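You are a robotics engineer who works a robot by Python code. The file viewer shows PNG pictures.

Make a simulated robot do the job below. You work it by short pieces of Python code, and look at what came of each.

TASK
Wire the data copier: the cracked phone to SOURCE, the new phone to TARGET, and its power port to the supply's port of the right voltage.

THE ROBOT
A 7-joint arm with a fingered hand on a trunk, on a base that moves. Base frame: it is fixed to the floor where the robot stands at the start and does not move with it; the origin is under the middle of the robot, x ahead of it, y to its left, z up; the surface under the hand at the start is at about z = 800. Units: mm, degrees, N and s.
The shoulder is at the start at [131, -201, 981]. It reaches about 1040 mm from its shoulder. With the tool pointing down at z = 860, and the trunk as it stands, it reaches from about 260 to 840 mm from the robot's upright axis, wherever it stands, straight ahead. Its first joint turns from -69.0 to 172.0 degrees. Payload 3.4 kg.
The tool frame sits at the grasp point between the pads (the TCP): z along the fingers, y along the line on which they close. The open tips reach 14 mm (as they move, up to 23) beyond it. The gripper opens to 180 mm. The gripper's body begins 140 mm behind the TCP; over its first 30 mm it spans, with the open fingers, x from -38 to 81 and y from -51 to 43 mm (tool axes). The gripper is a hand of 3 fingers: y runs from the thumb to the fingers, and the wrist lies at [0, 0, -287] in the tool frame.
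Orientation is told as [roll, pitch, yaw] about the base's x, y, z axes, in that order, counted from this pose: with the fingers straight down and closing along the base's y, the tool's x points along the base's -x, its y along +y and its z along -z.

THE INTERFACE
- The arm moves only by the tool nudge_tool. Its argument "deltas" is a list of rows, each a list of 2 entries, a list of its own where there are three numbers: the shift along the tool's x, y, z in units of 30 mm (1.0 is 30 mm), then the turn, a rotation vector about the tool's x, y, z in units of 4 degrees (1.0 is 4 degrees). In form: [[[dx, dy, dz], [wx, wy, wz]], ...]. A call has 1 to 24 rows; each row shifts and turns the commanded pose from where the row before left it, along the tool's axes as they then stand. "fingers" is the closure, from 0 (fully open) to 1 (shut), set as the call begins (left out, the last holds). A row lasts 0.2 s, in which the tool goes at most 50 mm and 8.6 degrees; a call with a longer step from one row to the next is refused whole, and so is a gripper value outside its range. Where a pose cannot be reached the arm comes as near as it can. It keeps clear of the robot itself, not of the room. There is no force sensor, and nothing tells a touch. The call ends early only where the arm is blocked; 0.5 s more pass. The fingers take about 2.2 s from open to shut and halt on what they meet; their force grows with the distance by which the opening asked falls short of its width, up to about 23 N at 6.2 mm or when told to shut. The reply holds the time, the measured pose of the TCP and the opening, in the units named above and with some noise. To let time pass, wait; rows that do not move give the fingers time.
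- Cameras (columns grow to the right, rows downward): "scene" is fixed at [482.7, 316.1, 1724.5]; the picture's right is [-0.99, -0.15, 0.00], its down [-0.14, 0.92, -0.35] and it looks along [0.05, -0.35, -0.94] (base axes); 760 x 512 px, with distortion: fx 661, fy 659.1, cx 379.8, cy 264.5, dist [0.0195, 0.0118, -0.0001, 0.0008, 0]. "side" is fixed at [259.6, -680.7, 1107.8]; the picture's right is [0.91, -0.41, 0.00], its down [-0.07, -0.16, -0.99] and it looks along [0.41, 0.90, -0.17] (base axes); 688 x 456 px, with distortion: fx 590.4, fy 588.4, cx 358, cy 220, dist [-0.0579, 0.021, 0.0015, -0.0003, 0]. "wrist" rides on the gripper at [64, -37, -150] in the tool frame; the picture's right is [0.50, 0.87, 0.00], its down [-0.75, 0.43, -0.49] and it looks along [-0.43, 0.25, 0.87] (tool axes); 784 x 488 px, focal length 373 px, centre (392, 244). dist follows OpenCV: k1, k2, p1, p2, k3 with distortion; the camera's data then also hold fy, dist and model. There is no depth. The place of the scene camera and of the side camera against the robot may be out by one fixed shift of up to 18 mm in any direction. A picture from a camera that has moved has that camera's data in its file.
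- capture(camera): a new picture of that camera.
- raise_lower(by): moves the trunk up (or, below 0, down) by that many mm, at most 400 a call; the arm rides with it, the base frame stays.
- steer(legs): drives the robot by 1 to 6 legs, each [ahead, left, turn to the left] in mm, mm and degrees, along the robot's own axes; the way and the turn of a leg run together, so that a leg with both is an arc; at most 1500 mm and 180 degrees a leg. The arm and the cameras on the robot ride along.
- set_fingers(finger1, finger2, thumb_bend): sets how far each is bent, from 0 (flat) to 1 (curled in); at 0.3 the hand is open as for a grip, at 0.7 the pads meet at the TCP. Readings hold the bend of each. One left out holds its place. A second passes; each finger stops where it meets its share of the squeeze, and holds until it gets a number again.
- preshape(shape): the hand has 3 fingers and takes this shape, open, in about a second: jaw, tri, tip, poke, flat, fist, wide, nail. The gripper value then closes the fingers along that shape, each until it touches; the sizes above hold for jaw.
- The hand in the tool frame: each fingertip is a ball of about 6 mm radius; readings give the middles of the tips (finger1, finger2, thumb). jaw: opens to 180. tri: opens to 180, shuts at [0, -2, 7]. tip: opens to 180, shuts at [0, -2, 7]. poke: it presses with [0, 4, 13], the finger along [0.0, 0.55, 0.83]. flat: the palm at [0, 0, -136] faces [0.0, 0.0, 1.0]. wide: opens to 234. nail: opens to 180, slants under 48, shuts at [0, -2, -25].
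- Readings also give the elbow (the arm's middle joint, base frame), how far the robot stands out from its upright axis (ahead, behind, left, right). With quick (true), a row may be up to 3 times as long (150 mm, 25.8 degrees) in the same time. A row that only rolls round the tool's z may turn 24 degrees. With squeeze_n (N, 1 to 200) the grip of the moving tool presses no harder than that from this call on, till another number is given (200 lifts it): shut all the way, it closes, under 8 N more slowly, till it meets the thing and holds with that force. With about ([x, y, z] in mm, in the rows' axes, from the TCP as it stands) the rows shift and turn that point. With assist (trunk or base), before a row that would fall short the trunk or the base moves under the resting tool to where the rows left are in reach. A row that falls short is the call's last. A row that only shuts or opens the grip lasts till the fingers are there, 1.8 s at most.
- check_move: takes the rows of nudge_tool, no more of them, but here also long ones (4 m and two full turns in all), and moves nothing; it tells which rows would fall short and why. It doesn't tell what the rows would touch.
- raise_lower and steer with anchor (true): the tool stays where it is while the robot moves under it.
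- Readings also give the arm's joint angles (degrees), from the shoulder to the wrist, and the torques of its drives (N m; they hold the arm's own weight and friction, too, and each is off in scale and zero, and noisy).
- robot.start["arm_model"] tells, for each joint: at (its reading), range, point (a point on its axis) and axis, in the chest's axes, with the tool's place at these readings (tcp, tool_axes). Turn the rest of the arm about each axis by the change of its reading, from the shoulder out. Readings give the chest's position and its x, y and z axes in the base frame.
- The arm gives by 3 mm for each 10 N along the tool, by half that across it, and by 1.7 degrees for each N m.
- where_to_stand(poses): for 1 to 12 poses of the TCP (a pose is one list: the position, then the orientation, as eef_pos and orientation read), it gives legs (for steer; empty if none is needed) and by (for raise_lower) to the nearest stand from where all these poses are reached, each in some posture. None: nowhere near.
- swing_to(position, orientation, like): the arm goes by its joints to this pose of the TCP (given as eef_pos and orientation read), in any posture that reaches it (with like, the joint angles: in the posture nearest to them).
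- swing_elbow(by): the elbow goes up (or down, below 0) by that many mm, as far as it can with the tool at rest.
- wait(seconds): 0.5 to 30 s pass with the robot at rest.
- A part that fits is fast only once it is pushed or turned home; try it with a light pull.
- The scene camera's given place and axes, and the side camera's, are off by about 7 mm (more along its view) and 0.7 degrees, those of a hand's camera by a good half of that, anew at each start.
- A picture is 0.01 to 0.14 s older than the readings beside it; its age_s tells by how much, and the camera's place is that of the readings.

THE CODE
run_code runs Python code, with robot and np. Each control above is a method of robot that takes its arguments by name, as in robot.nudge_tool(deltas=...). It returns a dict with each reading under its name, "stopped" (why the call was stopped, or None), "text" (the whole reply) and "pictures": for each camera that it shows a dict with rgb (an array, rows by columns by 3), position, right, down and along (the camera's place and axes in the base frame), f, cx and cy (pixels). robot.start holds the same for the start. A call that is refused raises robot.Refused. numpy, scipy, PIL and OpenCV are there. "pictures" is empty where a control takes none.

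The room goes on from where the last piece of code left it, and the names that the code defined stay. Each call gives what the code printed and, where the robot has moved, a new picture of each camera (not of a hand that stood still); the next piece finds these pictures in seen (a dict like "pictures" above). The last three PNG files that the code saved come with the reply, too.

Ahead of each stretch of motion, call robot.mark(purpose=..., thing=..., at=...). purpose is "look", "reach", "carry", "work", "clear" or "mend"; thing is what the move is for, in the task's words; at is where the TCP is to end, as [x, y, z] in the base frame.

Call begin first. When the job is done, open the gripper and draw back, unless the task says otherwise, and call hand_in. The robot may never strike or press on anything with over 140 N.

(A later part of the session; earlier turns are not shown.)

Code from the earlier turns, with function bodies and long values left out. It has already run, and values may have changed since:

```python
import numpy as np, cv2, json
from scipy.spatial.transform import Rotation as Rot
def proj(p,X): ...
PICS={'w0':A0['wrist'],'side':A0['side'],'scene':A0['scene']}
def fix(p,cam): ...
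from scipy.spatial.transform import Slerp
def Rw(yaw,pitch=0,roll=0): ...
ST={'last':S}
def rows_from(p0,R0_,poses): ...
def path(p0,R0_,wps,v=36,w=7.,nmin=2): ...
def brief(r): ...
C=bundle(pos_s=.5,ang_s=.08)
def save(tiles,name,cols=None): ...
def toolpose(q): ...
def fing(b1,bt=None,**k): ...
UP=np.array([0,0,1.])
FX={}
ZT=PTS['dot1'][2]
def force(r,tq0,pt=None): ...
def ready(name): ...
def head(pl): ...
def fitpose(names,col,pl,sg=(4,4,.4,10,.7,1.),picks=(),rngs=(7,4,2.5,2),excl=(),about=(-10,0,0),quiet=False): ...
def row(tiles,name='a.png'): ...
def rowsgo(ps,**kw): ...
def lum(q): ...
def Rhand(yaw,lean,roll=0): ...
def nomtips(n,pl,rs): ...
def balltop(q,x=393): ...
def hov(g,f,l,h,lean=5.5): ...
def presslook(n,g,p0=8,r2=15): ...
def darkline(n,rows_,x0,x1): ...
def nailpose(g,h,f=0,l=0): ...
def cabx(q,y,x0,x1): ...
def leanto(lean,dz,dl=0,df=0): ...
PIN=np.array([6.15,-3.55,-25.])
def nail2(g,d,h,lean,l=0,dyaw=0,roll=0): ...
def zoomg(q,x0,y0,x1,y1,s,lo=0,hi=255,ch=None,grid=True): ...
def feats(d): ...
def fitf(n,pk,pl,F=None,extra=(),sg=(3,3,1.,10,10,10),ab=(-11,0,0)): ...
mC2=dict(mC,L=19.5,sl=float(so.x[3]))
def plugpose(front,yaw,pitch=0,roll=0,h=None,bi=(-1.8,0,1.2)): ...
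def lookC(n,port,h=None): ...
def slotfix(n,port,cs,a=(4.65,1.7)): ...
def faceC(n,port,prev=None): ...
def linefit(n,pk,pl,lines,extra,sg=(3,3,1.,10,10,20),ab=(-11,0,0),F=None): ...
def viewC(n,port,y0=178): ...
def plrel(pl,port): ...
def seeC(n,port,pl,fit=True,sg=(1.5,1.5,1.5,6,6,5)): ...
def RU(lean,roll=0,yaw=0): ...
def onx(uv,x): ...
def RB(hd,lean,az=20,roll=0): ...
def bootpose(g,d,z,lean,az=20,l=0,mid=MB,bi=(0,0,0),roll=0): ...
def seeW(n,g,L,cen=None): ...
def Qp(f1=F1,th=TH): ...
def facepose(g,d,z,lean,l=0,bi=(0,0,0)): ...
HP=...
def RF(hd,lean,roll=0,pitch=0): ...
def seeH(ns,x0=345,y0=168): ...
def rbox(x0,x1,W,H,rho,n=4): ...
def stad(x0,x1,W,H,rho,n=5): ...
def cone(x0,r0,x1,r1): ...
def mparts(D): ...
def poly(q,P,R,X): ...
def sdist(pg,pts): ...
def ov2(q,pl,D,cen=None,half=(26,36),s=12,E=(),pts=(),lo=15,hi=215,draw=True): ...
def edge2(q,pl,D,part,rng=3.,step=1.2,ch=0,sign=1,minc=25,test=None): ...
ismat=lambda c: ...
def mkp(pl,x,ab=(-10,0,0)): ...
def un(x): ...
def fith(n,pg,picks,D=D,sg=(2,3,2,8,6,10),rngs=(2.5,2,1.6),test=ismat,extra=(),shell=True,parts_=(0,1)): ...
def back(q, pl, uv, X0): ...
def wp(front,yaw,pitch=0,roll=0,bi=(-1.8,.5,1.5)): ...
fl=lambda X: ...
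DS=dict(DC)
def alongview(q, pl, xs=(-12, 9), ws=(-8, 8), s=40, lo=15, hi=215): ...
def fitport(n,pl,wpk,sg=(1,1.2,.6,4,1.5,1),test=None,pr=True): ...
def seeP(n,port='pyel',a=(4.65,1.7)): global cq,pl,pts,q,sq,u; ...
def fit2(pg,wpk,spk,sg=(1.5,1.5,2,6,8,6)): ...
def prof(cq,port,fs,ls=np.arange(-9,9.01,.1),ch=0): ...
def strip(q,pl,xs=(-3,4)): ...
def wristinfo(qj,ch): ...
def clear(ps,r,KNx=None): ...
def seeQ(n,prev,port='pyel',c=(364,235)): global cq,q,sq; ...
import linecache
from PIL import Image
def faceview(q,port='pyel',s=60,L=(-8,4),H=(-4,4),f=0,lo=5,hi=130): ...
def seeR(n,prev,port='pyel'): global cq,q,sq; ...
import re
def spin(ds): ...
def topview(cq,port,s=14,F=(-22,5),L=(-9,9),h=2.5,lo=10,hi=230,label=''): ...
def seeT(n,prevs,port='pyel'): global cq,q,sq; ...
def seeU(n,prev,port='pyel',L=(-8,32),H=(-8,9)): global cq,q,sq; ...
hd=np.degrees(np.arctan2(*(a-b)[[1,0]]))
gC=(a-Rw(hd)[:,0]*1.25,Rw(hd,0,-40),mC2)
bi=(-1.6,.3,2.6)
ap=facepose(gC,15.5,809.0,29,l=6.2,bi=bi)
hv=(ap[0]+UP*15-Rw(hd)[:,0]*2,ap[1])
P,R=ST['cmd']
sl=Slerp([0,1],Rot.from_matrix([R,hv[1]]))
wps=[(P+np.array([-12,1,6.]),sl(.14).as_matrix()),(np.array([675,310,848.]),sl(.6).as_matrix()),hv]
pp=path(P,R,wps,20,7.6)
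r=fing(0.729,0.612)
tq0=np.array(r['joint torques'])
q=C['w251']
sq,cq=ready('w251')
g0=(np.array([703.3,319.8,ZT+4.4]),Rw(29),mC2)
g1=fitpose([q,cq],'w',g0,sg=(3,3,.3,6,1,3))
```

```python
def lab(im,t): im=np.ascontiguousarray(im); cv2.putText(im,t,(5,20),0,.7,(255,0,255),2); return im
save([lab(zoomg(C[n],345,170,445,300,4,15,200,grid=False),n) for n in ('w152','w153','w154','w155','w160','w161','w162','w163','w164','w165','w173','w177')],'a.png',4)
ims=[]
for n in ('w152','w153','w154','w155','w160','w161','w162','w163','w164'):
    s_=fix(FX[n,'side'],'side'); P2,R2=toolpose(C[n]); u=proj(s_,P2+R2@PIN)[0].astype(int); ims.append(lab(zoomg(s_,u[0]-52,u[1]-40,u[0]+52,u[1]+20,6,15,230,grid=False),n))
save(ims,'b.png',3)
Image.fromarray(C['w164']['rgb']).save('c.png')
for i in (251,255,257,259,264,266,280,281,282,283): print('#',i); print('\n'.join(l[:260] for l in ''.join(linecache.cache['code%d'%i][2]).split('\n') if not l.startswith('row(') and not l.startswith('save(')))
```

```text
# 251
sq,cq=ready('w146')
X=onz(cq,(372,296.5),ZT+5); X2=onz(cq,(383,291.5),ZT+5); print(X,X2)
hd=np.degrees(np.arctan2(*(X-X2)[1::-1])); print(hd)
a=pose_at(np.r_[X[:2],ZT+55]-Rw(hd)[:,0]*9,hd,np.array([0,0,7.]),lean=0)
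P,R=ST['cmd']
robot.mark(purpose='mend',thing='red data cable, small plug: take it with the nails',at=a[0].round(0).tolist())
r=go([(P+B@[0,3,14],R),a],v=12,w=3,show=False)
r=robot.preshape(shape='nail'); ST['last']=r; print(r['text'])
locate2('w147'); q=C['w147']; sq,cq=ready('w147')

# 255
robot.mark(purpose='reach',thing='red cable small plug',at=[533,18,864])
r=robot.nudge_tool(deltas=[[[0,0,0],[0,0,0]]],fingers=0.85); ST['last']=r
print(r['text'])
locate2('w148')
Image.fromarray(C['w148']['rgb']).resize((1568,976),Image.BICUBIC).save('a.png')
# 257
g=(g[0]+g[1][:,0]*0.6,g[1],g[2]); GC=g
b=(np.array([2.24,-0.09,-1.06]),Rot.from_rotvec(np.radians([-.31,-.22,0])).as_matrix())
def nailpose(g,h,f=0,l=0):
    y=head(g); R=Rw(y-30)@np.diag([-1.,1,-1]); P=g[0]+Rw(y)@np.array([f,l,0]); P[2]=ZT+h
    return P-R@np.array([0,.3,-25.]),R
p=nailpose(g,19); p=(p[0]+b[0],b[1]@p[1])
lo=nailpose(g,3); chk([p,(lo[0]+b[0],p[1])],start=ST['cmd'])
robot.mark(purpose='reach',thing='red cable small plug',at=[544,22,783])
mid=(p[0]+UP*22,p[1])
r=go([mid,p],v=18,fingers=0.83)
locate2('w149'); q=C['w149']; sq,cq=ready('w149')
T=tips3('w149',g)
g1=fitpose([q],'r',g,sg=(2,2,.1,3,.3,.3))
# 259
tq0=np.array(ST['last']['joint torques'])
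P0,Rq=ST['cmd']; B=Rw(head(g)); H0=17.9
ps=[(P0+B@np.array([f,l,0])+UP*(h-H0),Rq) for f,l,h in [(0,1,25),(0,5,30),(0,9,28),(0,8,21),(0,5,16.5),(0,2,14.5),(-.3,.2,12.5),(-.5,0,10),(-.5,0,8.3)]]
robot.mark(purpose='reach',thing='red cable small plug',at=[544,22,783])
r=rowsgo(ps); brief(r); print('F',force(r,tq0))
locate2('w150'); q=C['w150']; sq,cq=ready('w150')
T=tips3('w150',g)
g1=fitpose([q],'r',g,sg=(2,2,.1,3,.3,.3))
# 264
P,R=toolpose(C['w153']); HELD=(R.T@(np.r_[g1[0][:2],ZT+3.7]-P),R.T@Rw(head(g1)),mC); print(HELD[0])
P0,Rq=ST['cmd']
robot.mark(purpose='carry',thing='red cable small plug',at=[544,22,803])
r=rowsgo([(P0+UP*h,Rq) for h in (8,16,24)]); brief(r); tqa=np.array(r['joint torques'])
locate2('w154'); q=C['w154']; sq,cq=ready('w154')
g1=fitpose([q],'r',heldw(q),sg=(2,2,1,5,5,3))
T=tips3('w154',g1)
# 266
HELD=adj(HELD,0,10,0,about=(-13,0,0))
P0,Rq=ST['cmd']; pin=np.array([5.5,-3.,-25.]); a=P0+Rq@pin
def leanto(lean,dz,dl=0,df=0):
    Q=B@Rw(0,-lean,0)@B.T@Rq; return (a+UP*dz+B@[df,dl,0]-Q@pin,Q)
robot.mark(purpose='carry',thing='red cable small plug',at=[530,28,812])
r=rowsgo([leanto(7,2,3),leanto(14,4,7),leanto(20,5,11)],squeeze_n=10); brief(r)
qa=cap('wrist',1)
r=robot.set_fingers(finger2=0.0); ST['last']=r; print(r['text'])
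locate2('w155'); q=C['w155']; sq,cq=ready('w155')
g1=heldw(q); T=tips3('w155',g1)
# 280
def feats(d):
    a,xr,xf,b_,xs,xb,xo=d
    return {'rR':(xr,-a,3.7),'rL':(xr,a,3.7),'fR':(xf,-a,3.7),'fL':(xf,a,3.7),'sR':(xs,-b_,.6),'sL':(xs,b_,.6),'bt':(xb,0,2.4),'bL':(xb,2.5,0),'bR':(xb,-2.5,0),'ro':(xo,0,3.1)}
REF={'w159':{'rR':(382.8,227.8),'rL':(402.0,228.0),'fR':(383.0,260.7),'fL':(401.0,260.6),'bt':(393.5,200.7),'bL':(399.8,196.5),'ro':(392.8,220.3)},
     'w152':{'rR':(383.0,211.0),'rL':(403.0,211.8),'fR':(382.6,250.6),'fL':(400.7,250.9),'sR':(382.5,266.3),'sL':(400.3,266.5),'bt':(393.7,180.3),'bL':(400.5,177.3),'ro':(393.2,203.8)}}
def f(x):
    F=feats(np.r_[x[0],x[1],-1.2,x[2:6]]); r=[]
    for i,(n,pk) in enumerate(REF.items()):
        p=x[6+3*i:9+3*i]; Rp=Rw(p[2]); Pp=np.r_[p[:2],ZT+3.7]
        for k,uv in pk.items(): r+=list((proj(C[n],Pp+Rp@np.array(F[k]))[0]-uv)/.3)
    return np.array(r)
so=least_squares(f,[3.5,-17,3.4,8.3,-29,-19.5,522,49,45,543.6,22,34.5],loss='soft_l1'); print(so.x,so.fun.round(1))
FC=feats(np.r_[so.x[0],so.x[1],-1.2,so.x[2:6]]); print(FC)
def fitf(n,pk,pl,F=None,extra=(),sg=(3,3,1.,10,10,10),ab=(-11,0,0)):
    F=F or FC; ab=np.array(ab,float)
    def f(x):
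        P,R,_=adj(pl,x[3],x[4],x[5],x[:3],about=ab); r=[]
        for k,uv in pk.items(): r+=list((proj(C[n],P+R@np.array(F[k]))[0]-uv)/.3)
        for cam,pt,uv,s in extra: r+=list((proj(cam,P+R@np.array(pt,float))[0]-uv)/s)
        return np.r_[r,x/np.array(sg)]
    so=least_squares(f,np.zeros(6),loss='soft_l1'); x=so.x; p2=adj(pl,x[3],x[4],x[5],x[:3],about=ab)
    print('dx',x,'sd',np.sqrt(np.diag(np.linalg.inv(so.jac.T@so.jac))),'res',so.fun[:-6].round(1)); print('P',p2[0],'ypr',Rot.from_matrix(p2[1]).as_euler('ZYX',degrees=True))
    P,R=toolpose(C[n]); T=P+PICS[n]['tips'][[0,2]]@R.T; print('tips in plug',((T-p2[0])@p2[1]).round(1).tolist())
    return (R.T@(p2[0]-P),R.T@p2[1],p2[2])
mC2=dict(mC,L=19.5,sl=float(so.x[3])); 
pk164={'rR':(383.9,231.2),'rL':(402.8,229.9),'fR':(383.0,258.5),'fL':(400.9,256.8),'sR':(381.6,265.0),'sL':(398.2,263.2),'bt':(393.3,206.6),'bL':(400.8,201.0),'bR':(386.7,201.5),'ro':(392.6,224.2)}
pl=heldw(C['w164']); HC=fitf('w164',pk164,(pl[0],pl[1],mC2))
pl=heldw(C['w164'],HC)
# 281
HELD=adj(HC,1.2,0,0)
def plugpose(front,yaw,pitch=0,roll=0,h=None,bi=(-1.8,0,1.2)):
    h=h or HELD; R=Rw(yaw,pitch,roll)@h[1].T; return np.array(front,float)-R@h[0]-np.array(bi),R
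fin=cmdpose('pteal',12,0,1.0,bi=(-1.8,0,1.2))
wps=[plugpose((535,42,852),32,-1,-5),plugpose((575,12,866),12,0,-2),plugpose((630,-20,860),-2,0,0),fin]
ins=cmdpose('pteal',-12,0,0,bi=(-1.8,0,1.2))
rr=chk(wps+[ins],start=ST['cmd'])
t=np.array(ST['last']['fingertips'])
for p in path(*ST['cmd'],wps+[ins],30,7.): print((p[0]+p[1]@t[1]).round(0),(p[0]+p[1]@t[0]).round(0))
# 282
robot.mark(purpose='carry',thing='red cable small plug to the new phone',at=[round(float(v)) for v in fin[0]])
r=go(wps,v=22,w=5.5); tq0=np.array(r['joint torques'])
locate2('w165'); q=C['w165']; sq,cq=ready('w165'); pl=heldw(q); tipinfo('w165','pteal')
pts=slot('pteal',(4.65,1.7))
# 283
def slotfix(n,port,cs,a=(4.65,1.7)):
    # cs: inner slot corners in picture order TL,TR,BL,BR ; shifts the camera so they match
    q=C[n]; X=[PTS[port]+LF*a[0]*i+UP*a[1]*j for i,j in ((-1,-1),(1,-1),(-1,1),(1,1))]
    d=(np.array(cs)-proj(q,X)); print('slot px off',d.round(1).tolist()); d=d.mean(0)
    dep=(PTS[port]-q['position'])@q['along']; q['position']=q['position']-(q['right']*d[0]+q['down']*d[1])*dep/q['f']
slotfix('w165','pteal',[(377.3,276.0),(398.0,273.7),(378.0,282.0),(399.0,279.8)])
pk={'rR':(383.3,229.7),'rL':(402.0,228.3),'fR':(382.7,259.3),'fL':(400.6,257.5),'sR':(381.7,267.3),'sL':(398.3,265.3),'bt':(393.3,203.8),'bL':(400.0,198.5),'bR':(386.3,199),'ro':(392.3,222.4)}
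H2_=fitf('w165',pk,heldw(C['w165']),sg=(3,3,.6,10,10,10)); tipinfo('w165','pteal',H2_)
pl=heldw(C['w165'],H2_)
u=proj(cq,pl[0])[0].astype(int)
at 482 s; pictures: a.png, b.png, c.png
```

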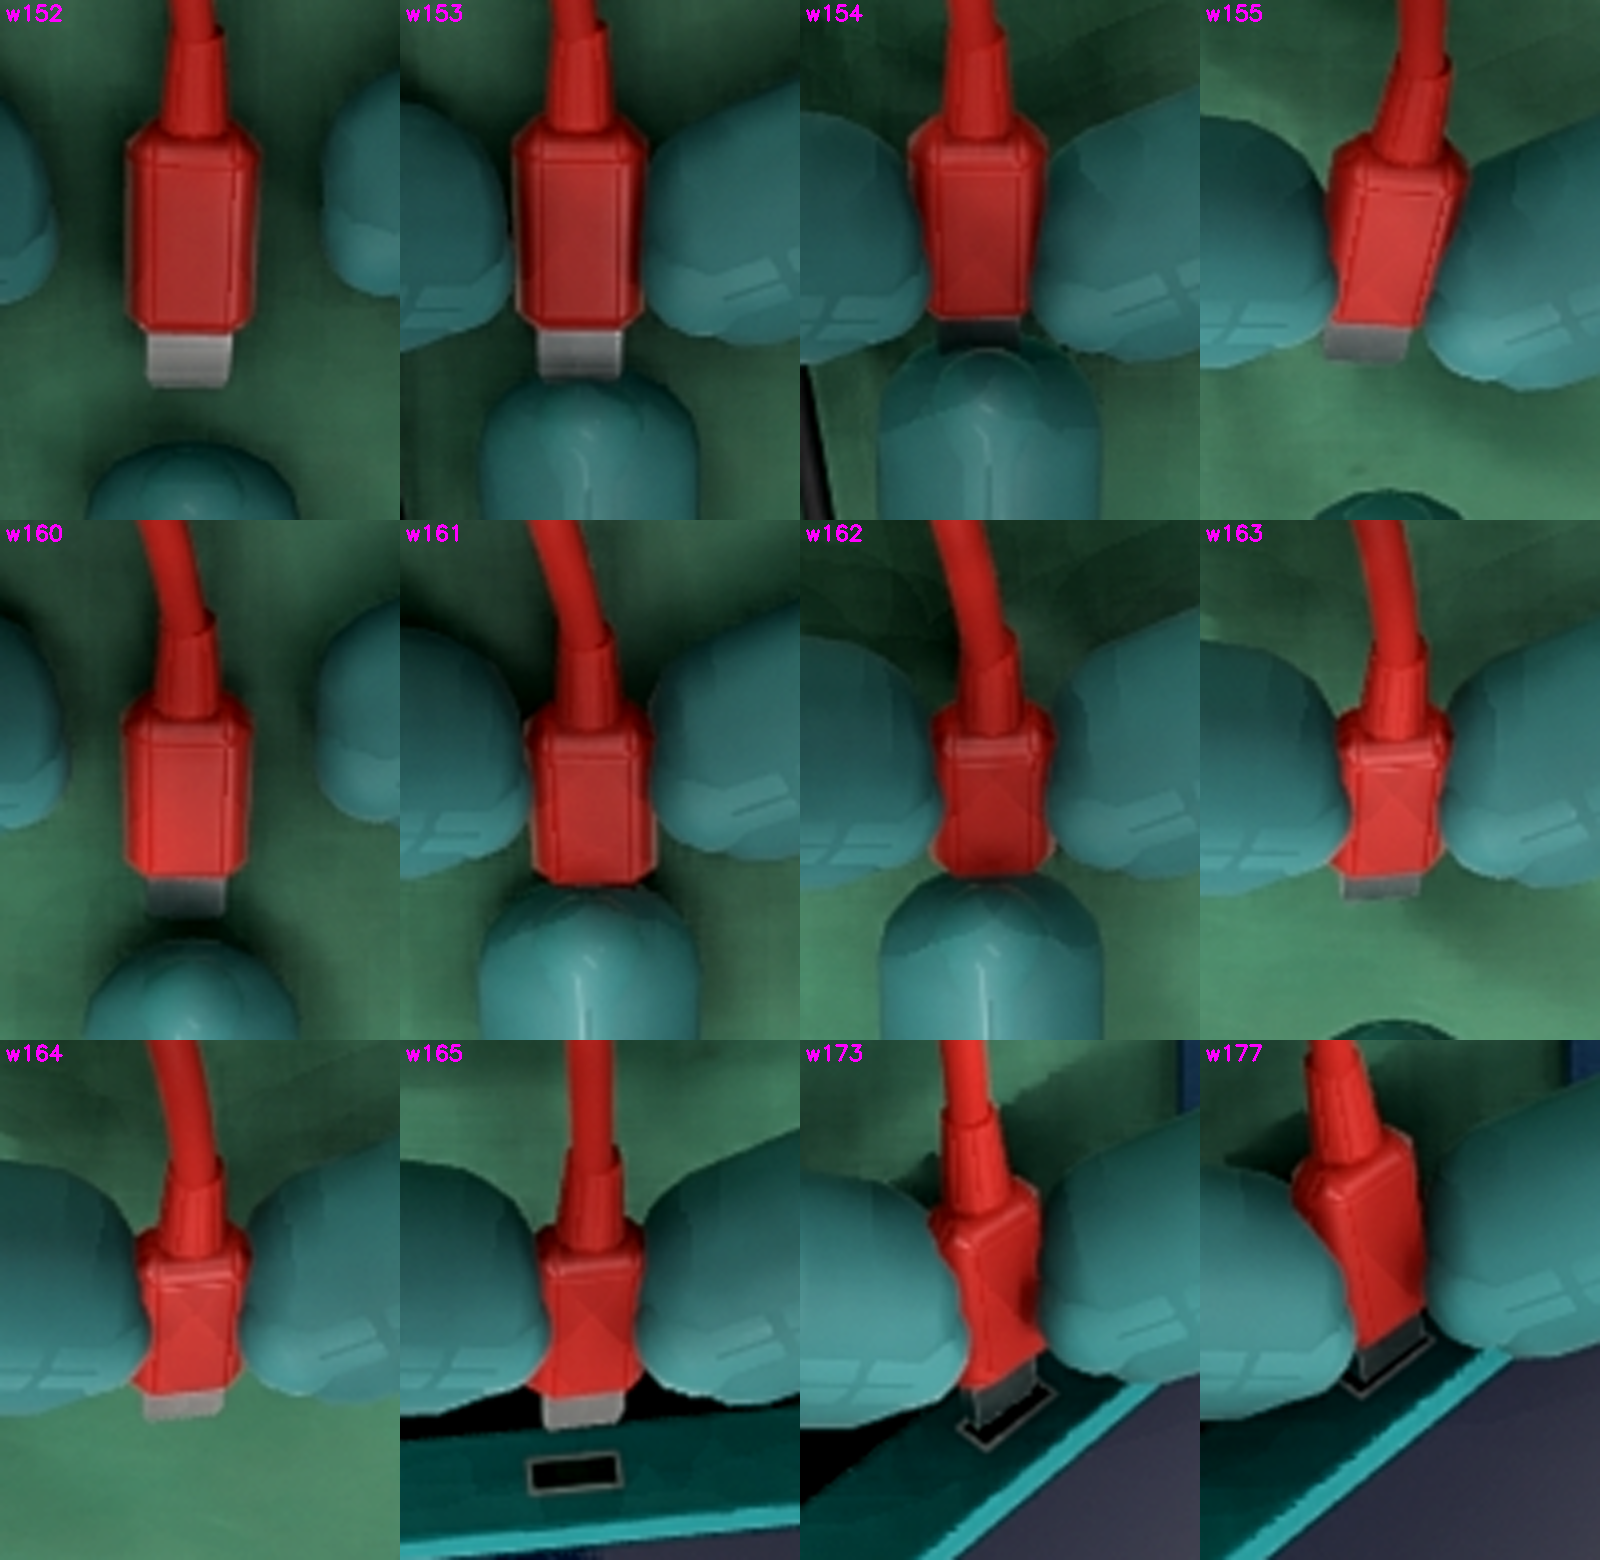

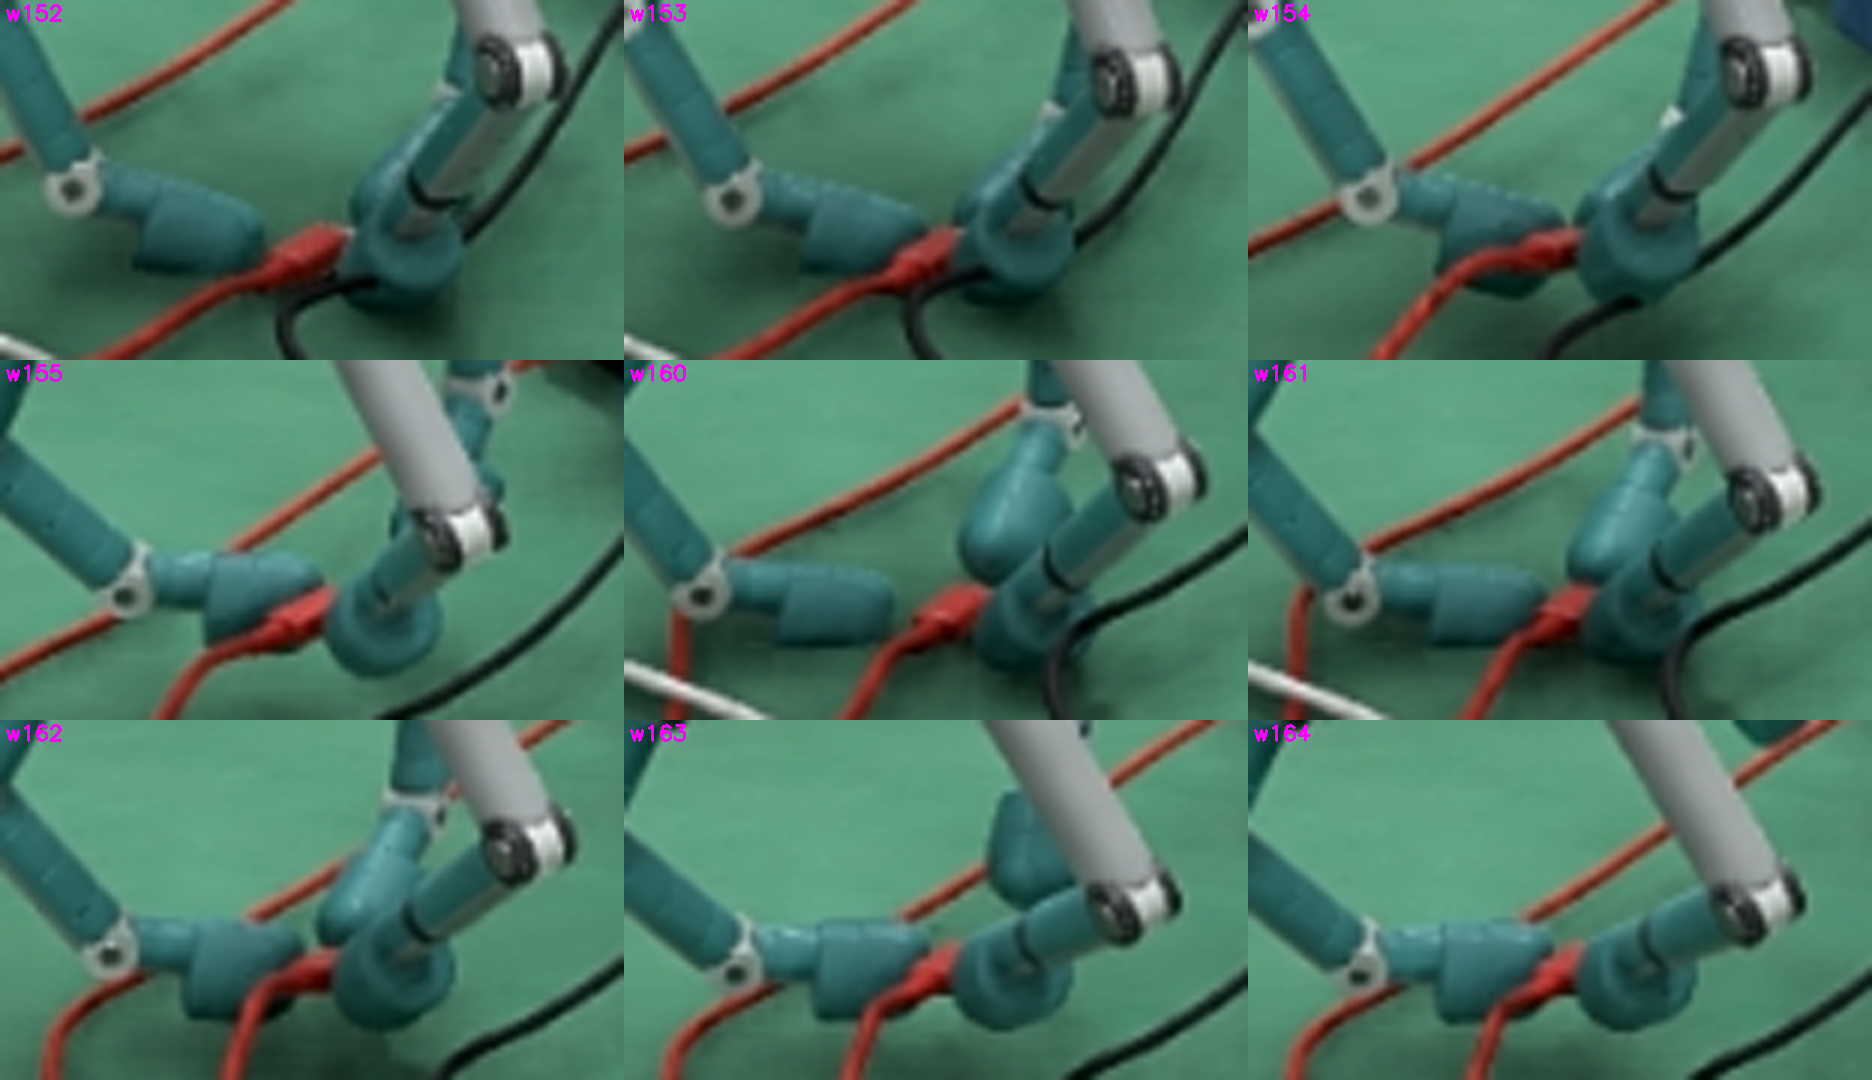

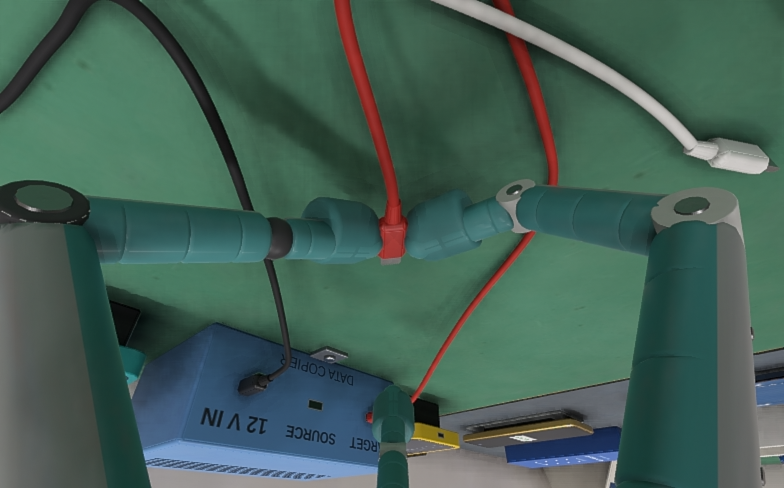

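```python
gC=(np.array([702.2,319.5,805.4]),Rw(30.3),mC2); B_=Rw(30.3)
Lf=np.array([-.5,.3,3.7]); R_=RF(30.3,28,roll=3)
bi=np.array([-.8,-.3,1.6])
def f1pose(g,d,l,h,R): 
    P=g[0]+Rw(head(g))@np.array([-d,l,0]); P[2]=ZT+h; return P-R@Lf-bi,R
a=f1pose(gC,11.5,14.0,8.3,R_); print([((a[0]+bi+R_@np.array(t)-gC[0])@B_+[0,0,4.4]).round(1).tolist() for t in (Lf,[0,-30,7.8],[0,-22.5,7.8])],(a[0]+bi+R_@np.array([0,-55,-23])),a[0]+bi+R_@HP['f1K2'])
r=robot.set_fingers(thumb_bend=0.603); ST['last']=r
robot.mark(purpose='mend',thing='small plug of the white cable',at=[float(x) for x in a[0]])
P,R=ST['cmd']; sl=Slerp([0,1],Rot.from_matrix([R,R_]))
r=rowsgo([(a[0]+UP*11+(P-a[0])*[.3,.3,0],sl(.7).as_matrix()),(a[0]+UP*5,R_),(a[0]+UP*1.5,R_),a]); brief(r); print('F',force(r,tq0))
seeW('w252',gC,np.array(r['fingertips'])[[0,2]])
```

```text
[[-11.5, 14.0, 8.3], [-14.6, -16.4, 10.2], [-13.4, -9.1, 8.8]] [691.34 274.44 842.42] [644.09 327.66 819.61]
{'stopped': None, 'clock': 484.8, 'eef_pos': [682.9, 327.3, 814.2], 'orientation': [-11.9, -28.1, 27.3], 'bend': [0.72, 0.0, 0.6], 'fingertips': [[0.7, 0.4, 4.4], [-120.0, 68.9, -16.4], [-0.1, -29.0, 6.9]], 'joint angles': [149.6, 2.9, -138.1, 61.3, -56.8, 50.8, 110.5], 'joint torques': [26.07, 2.53, 5.56, -7.5, 0.39, -0.29, -0.03], 'elbow': [276.0, 85.8, 1153.4]}
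F [-0.55  0.65  0.33]
w252 []
w252 tool [682.68 327.76 813.63] minus cmd [-1.17  2.25  2.93] [ 0.27  0.22 -0.04]
tips (fwd,left,height) [[-11.3, 16.4, 8.4], [-13.8, -12.8, 12.0]]
at 485 s; pictures: scene, wrist, side, a.png, b.png
```

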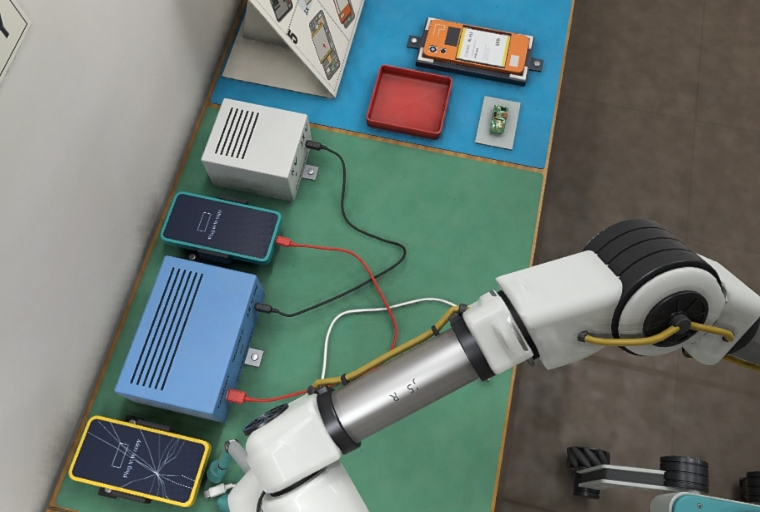

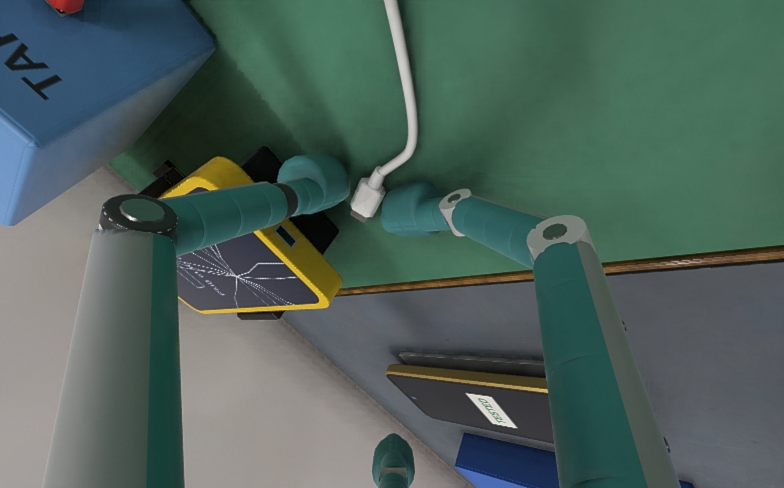

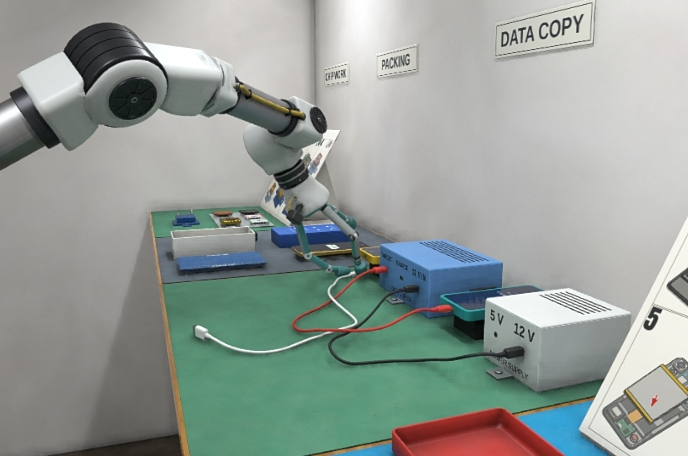

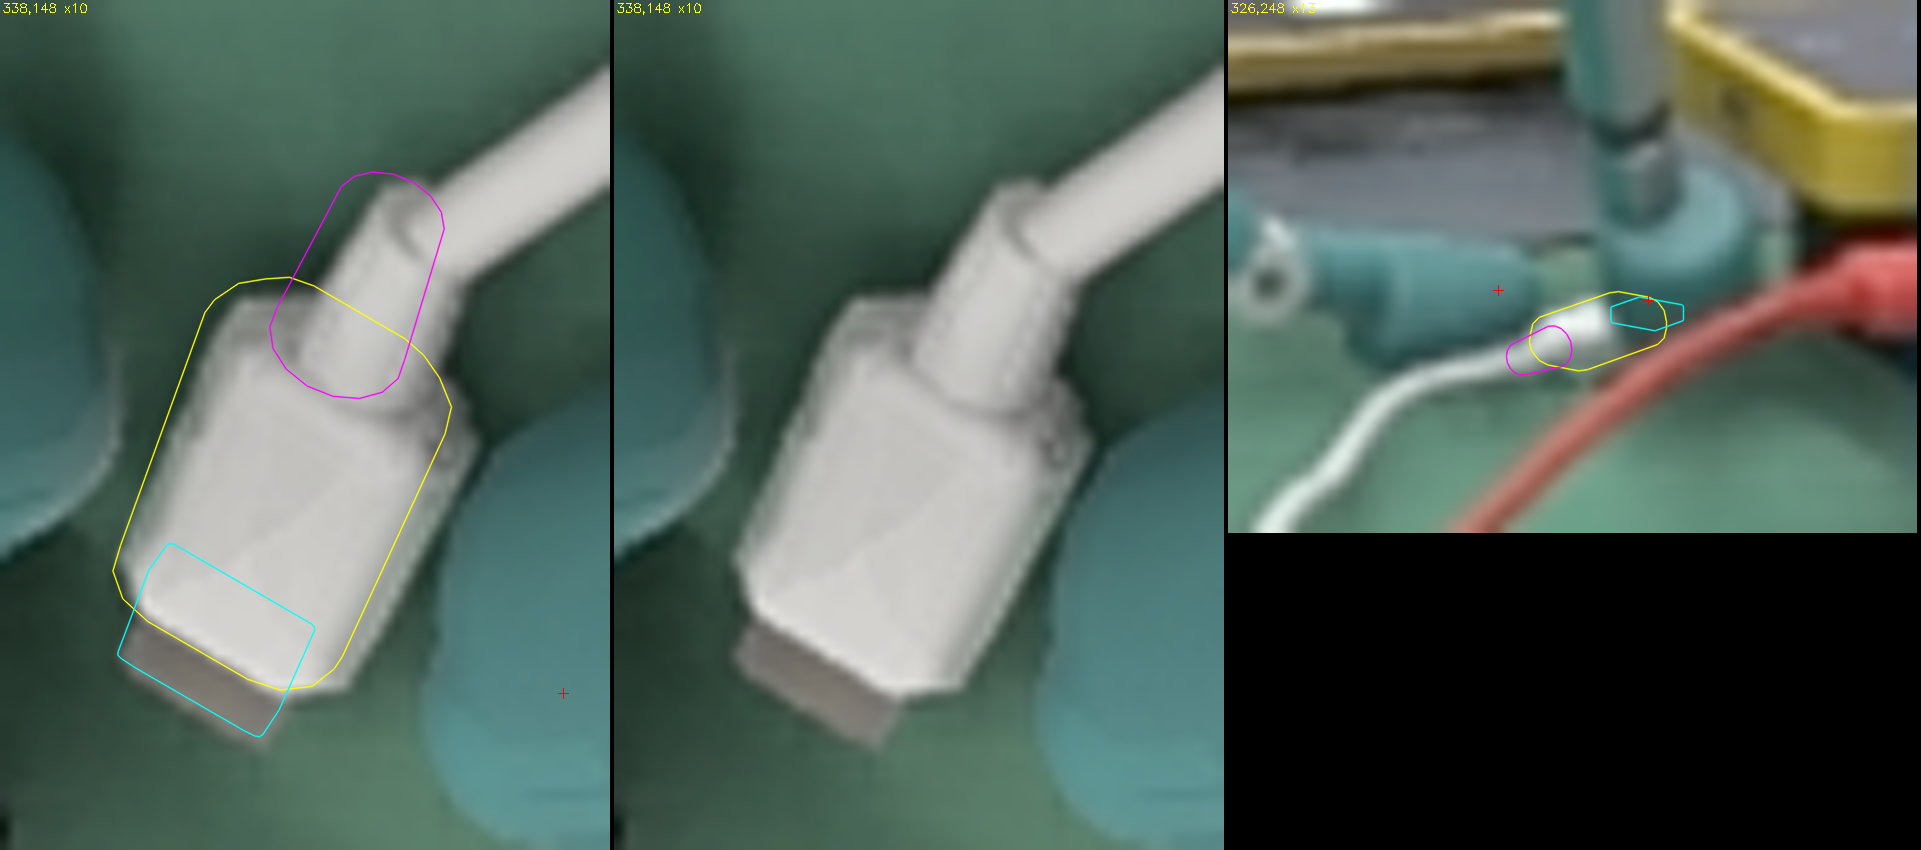

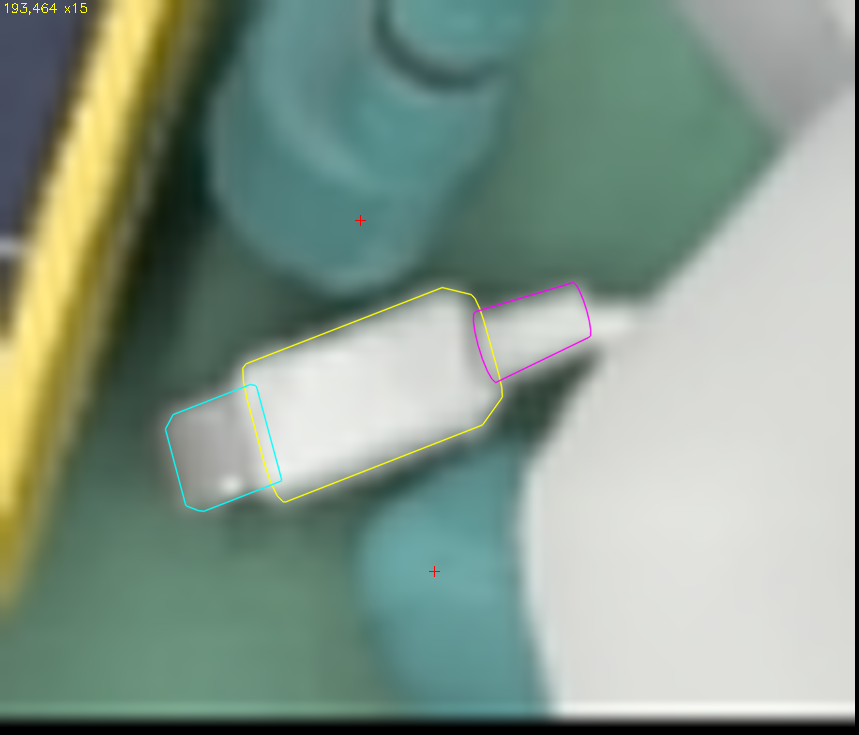

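```python
P,R=ST['cmd']; c_=P+R@Lf; Q=B_@Rw(0,0,3.5)@B_.T
a=(c_+B_@np.array([0,-1.5,-1.5])-Q@R@Lf,Q@R)
r=rowsgo([((P+a[0])/2,Slerp([0,1],Rot.from_matrix([R,a[1]]))(.5).as_matrix()),a]); print(r['eef_pos'],'F',force(r,tq0))
r=robot.set_fingers(thumb_bend=0.642); ST['last']=r; print(r['fingertips'],'F',force(r,tq0))
seeW('w253',gC,np.array(r['fingertips'])[[0,2]])
```

```text
[685.1, 324.7, 811.9] F [-0.76  0.62  0.84]
[[0.8, 1.5, 2.7], [-120.0, 68.9, -16.4], [0.3, -20.1, 7.1]] F [-1.38  1.2  -0.03]
w253 []
w253 tool [684.25 324.9  811.97] minus cmd [-0.45  0.84  2.74] [0.19 0.14 0.08]
tips (fwd,left,height) [[-12.0, 14.8, 8.1], [-12.8, -7.2, 7.1]]
at 487 s; pictures: scene, wrist, side, a.png, b.png
```

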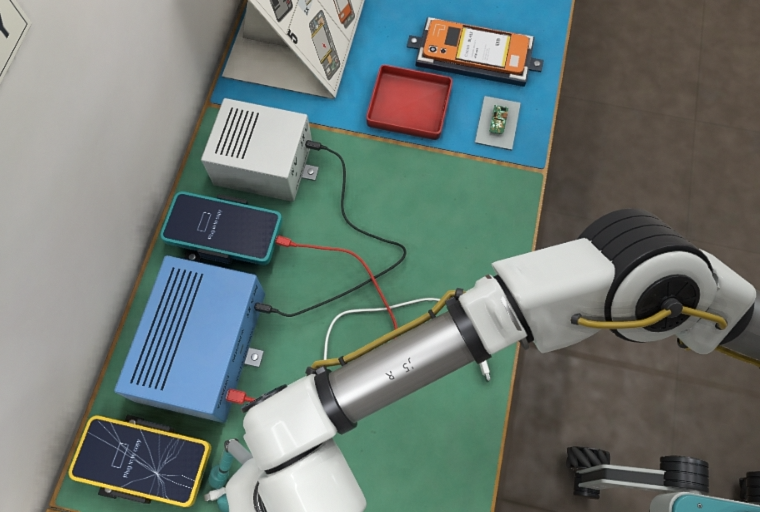

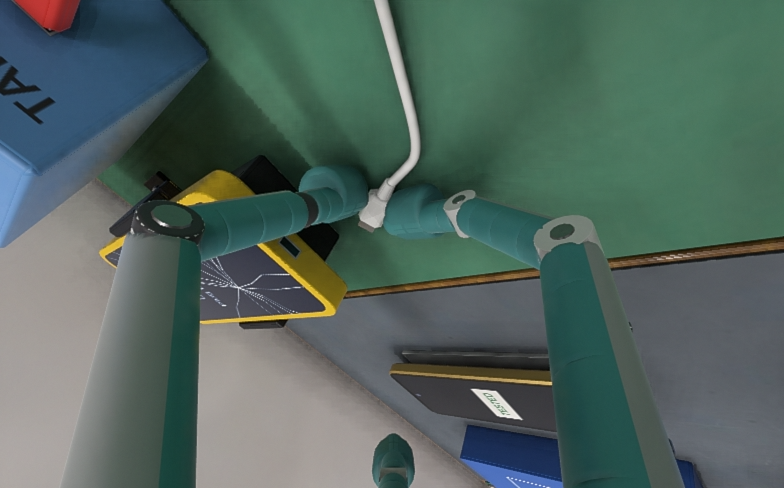

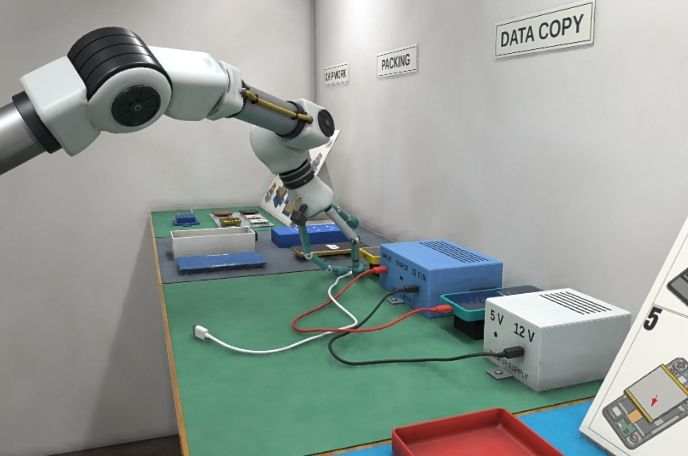

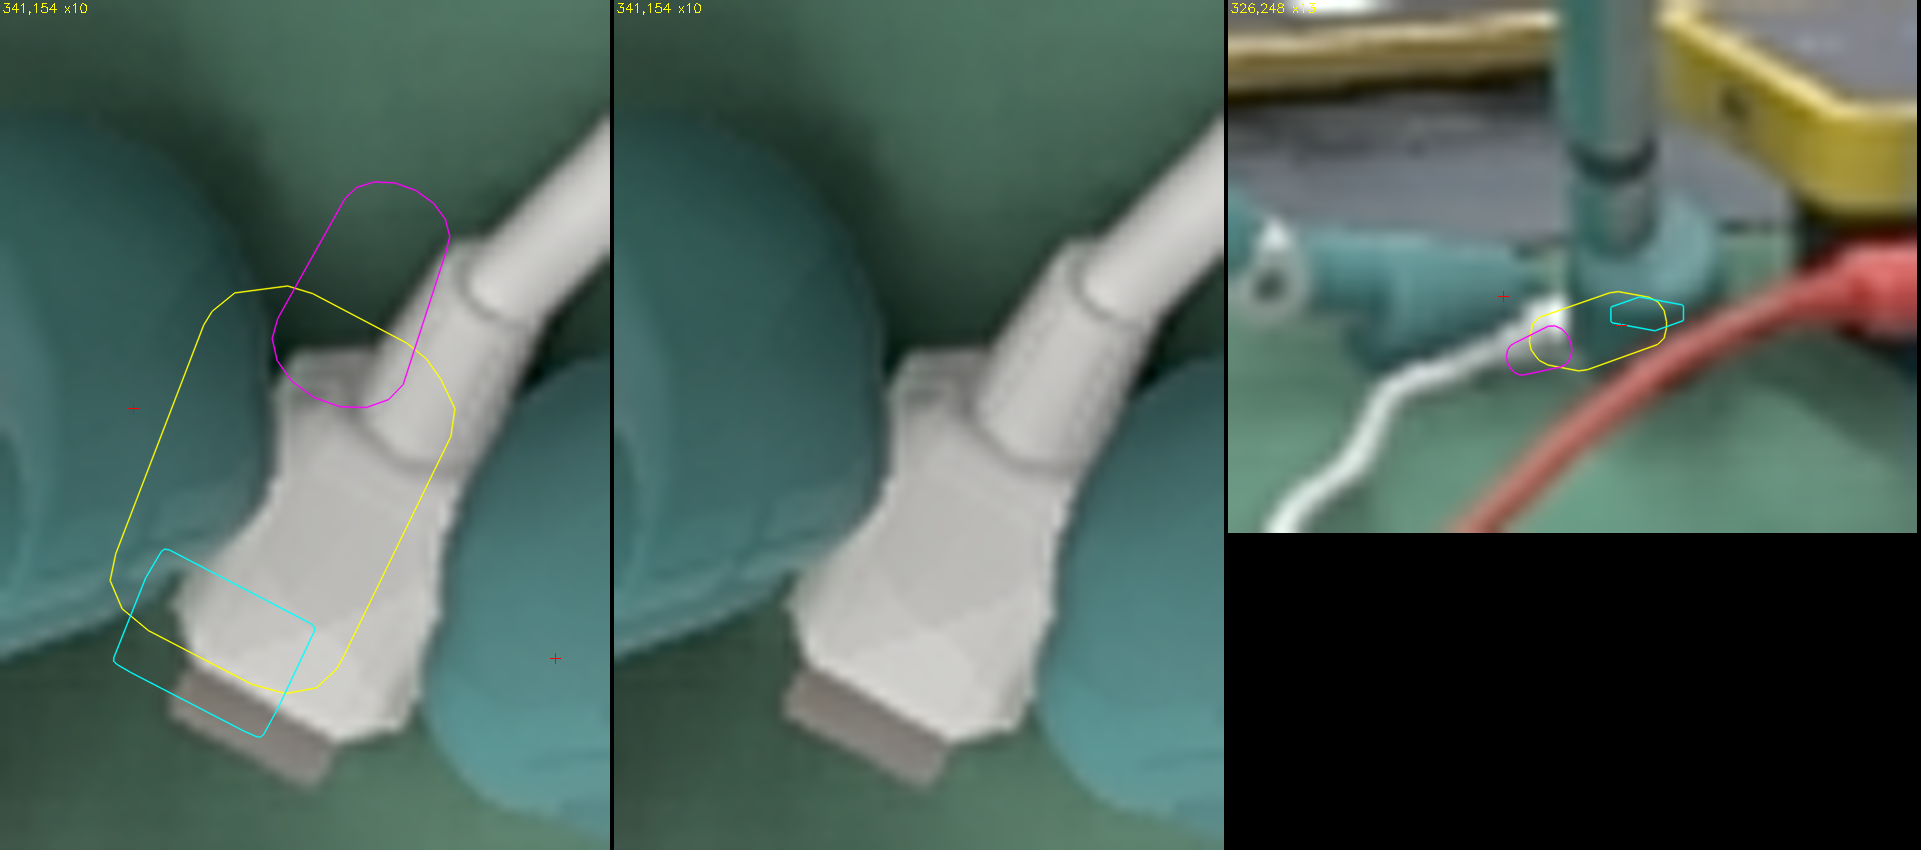

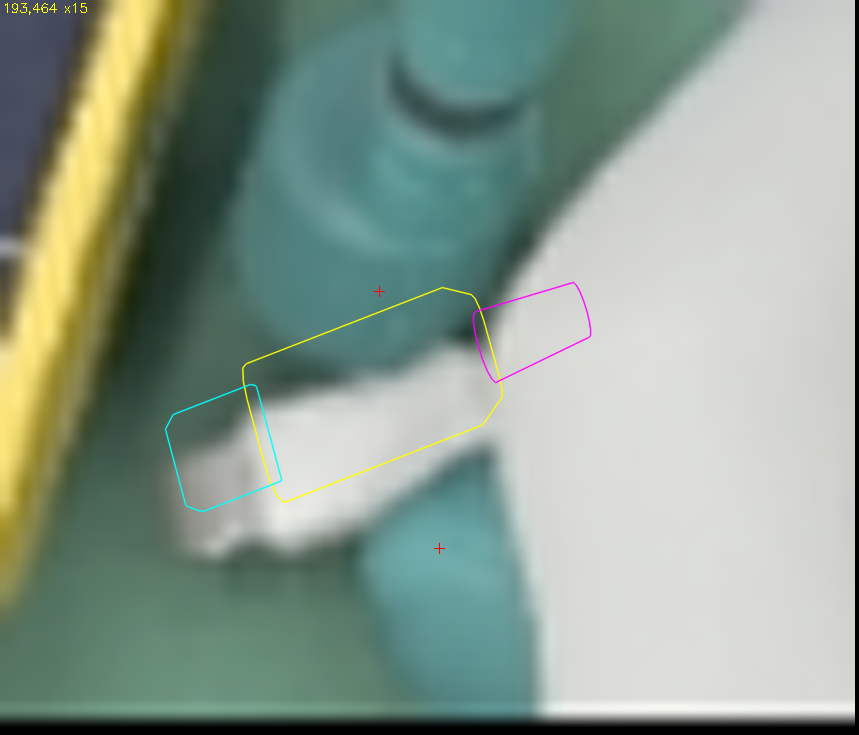

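```python
P,R=ST['cmd']; MS=np.array([.5,-9.3,5.]); c0=P+R@MS; tgt=np.array([636.,333,c0[2]])
ps=[]
for k in (.05,.15,.28,.42,.56,.7,.83,.94,1.):
    Q=Rw(17*k)@R; c=c0+(tgt-c0)*k+UP*min(k*5,.9); ps.append((c-Q@MS,Q))
gT=(np.r_[tgt[:2],805.4]+Rw(47)[:,0]*12,Rw(47),mC2)
cm=robot.check_move(deltas=rows_from(P,R,ps+[nail2(gT,14,60,12.5),nail2(gT,14,3,12.5)]))['text']; print(cm)
assert 'every row is in reach' in cm
robot.mark(purpose='mend',thing='small plug of the white cable',at=[float(x) for x in ps[-1][0]])
r=rowsgo(ps); brief(r); print('F',force(r,tq0))
seeW('w254',gT,np.array(r['fingertips'])[[0,2]])
row([zoomg(C[n],345,170,415,245,12,15,230) for n in ('w253','w254')],'c.png')
```

```text
every row is in reach
fingertips at the last pose, as now bent (base frame): [[642.0, 343.0, 781.0], [733.0, 437.0, 830.0], [650.0, 323.0, 775.0]]
{'stopped': None, 'clock': 489.0, 'eef_pos': [629.7, 339.6, 812.8], 'orientation': [-8.1, -28.2, 42.4], 'bend': [0.72, 0.0, 0.64], 'fingertips': [[0.8, 1.5, 2.7], [-120.0, 68.9, -16.4], [0.3, -20.1, 7.1]], 'joint angles': [150.5, 13.0, -131.4, 74.2, -57.8, 46.3, 97.2], 'joint torques': [24.68, 1.58, 7.6, -6.65, 0.59, -0.2, -0.07], 'elbow': [269.0, 22.0, 1158.7]}
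F [-1.91  1.45  0.24]
w254 []
w254 tool [628.87 340.24 813.25] minus cmd [0.52 0.79 3.11] [ 0.27 -0.04 -0.26]
tips (fwd,left,height) [[-10.8, 11.2, 9.3], [-11.6, -10.8, 8.4]]
at 489 s; pictures: scene, wrist, side, a.png, b.png, c.png
```

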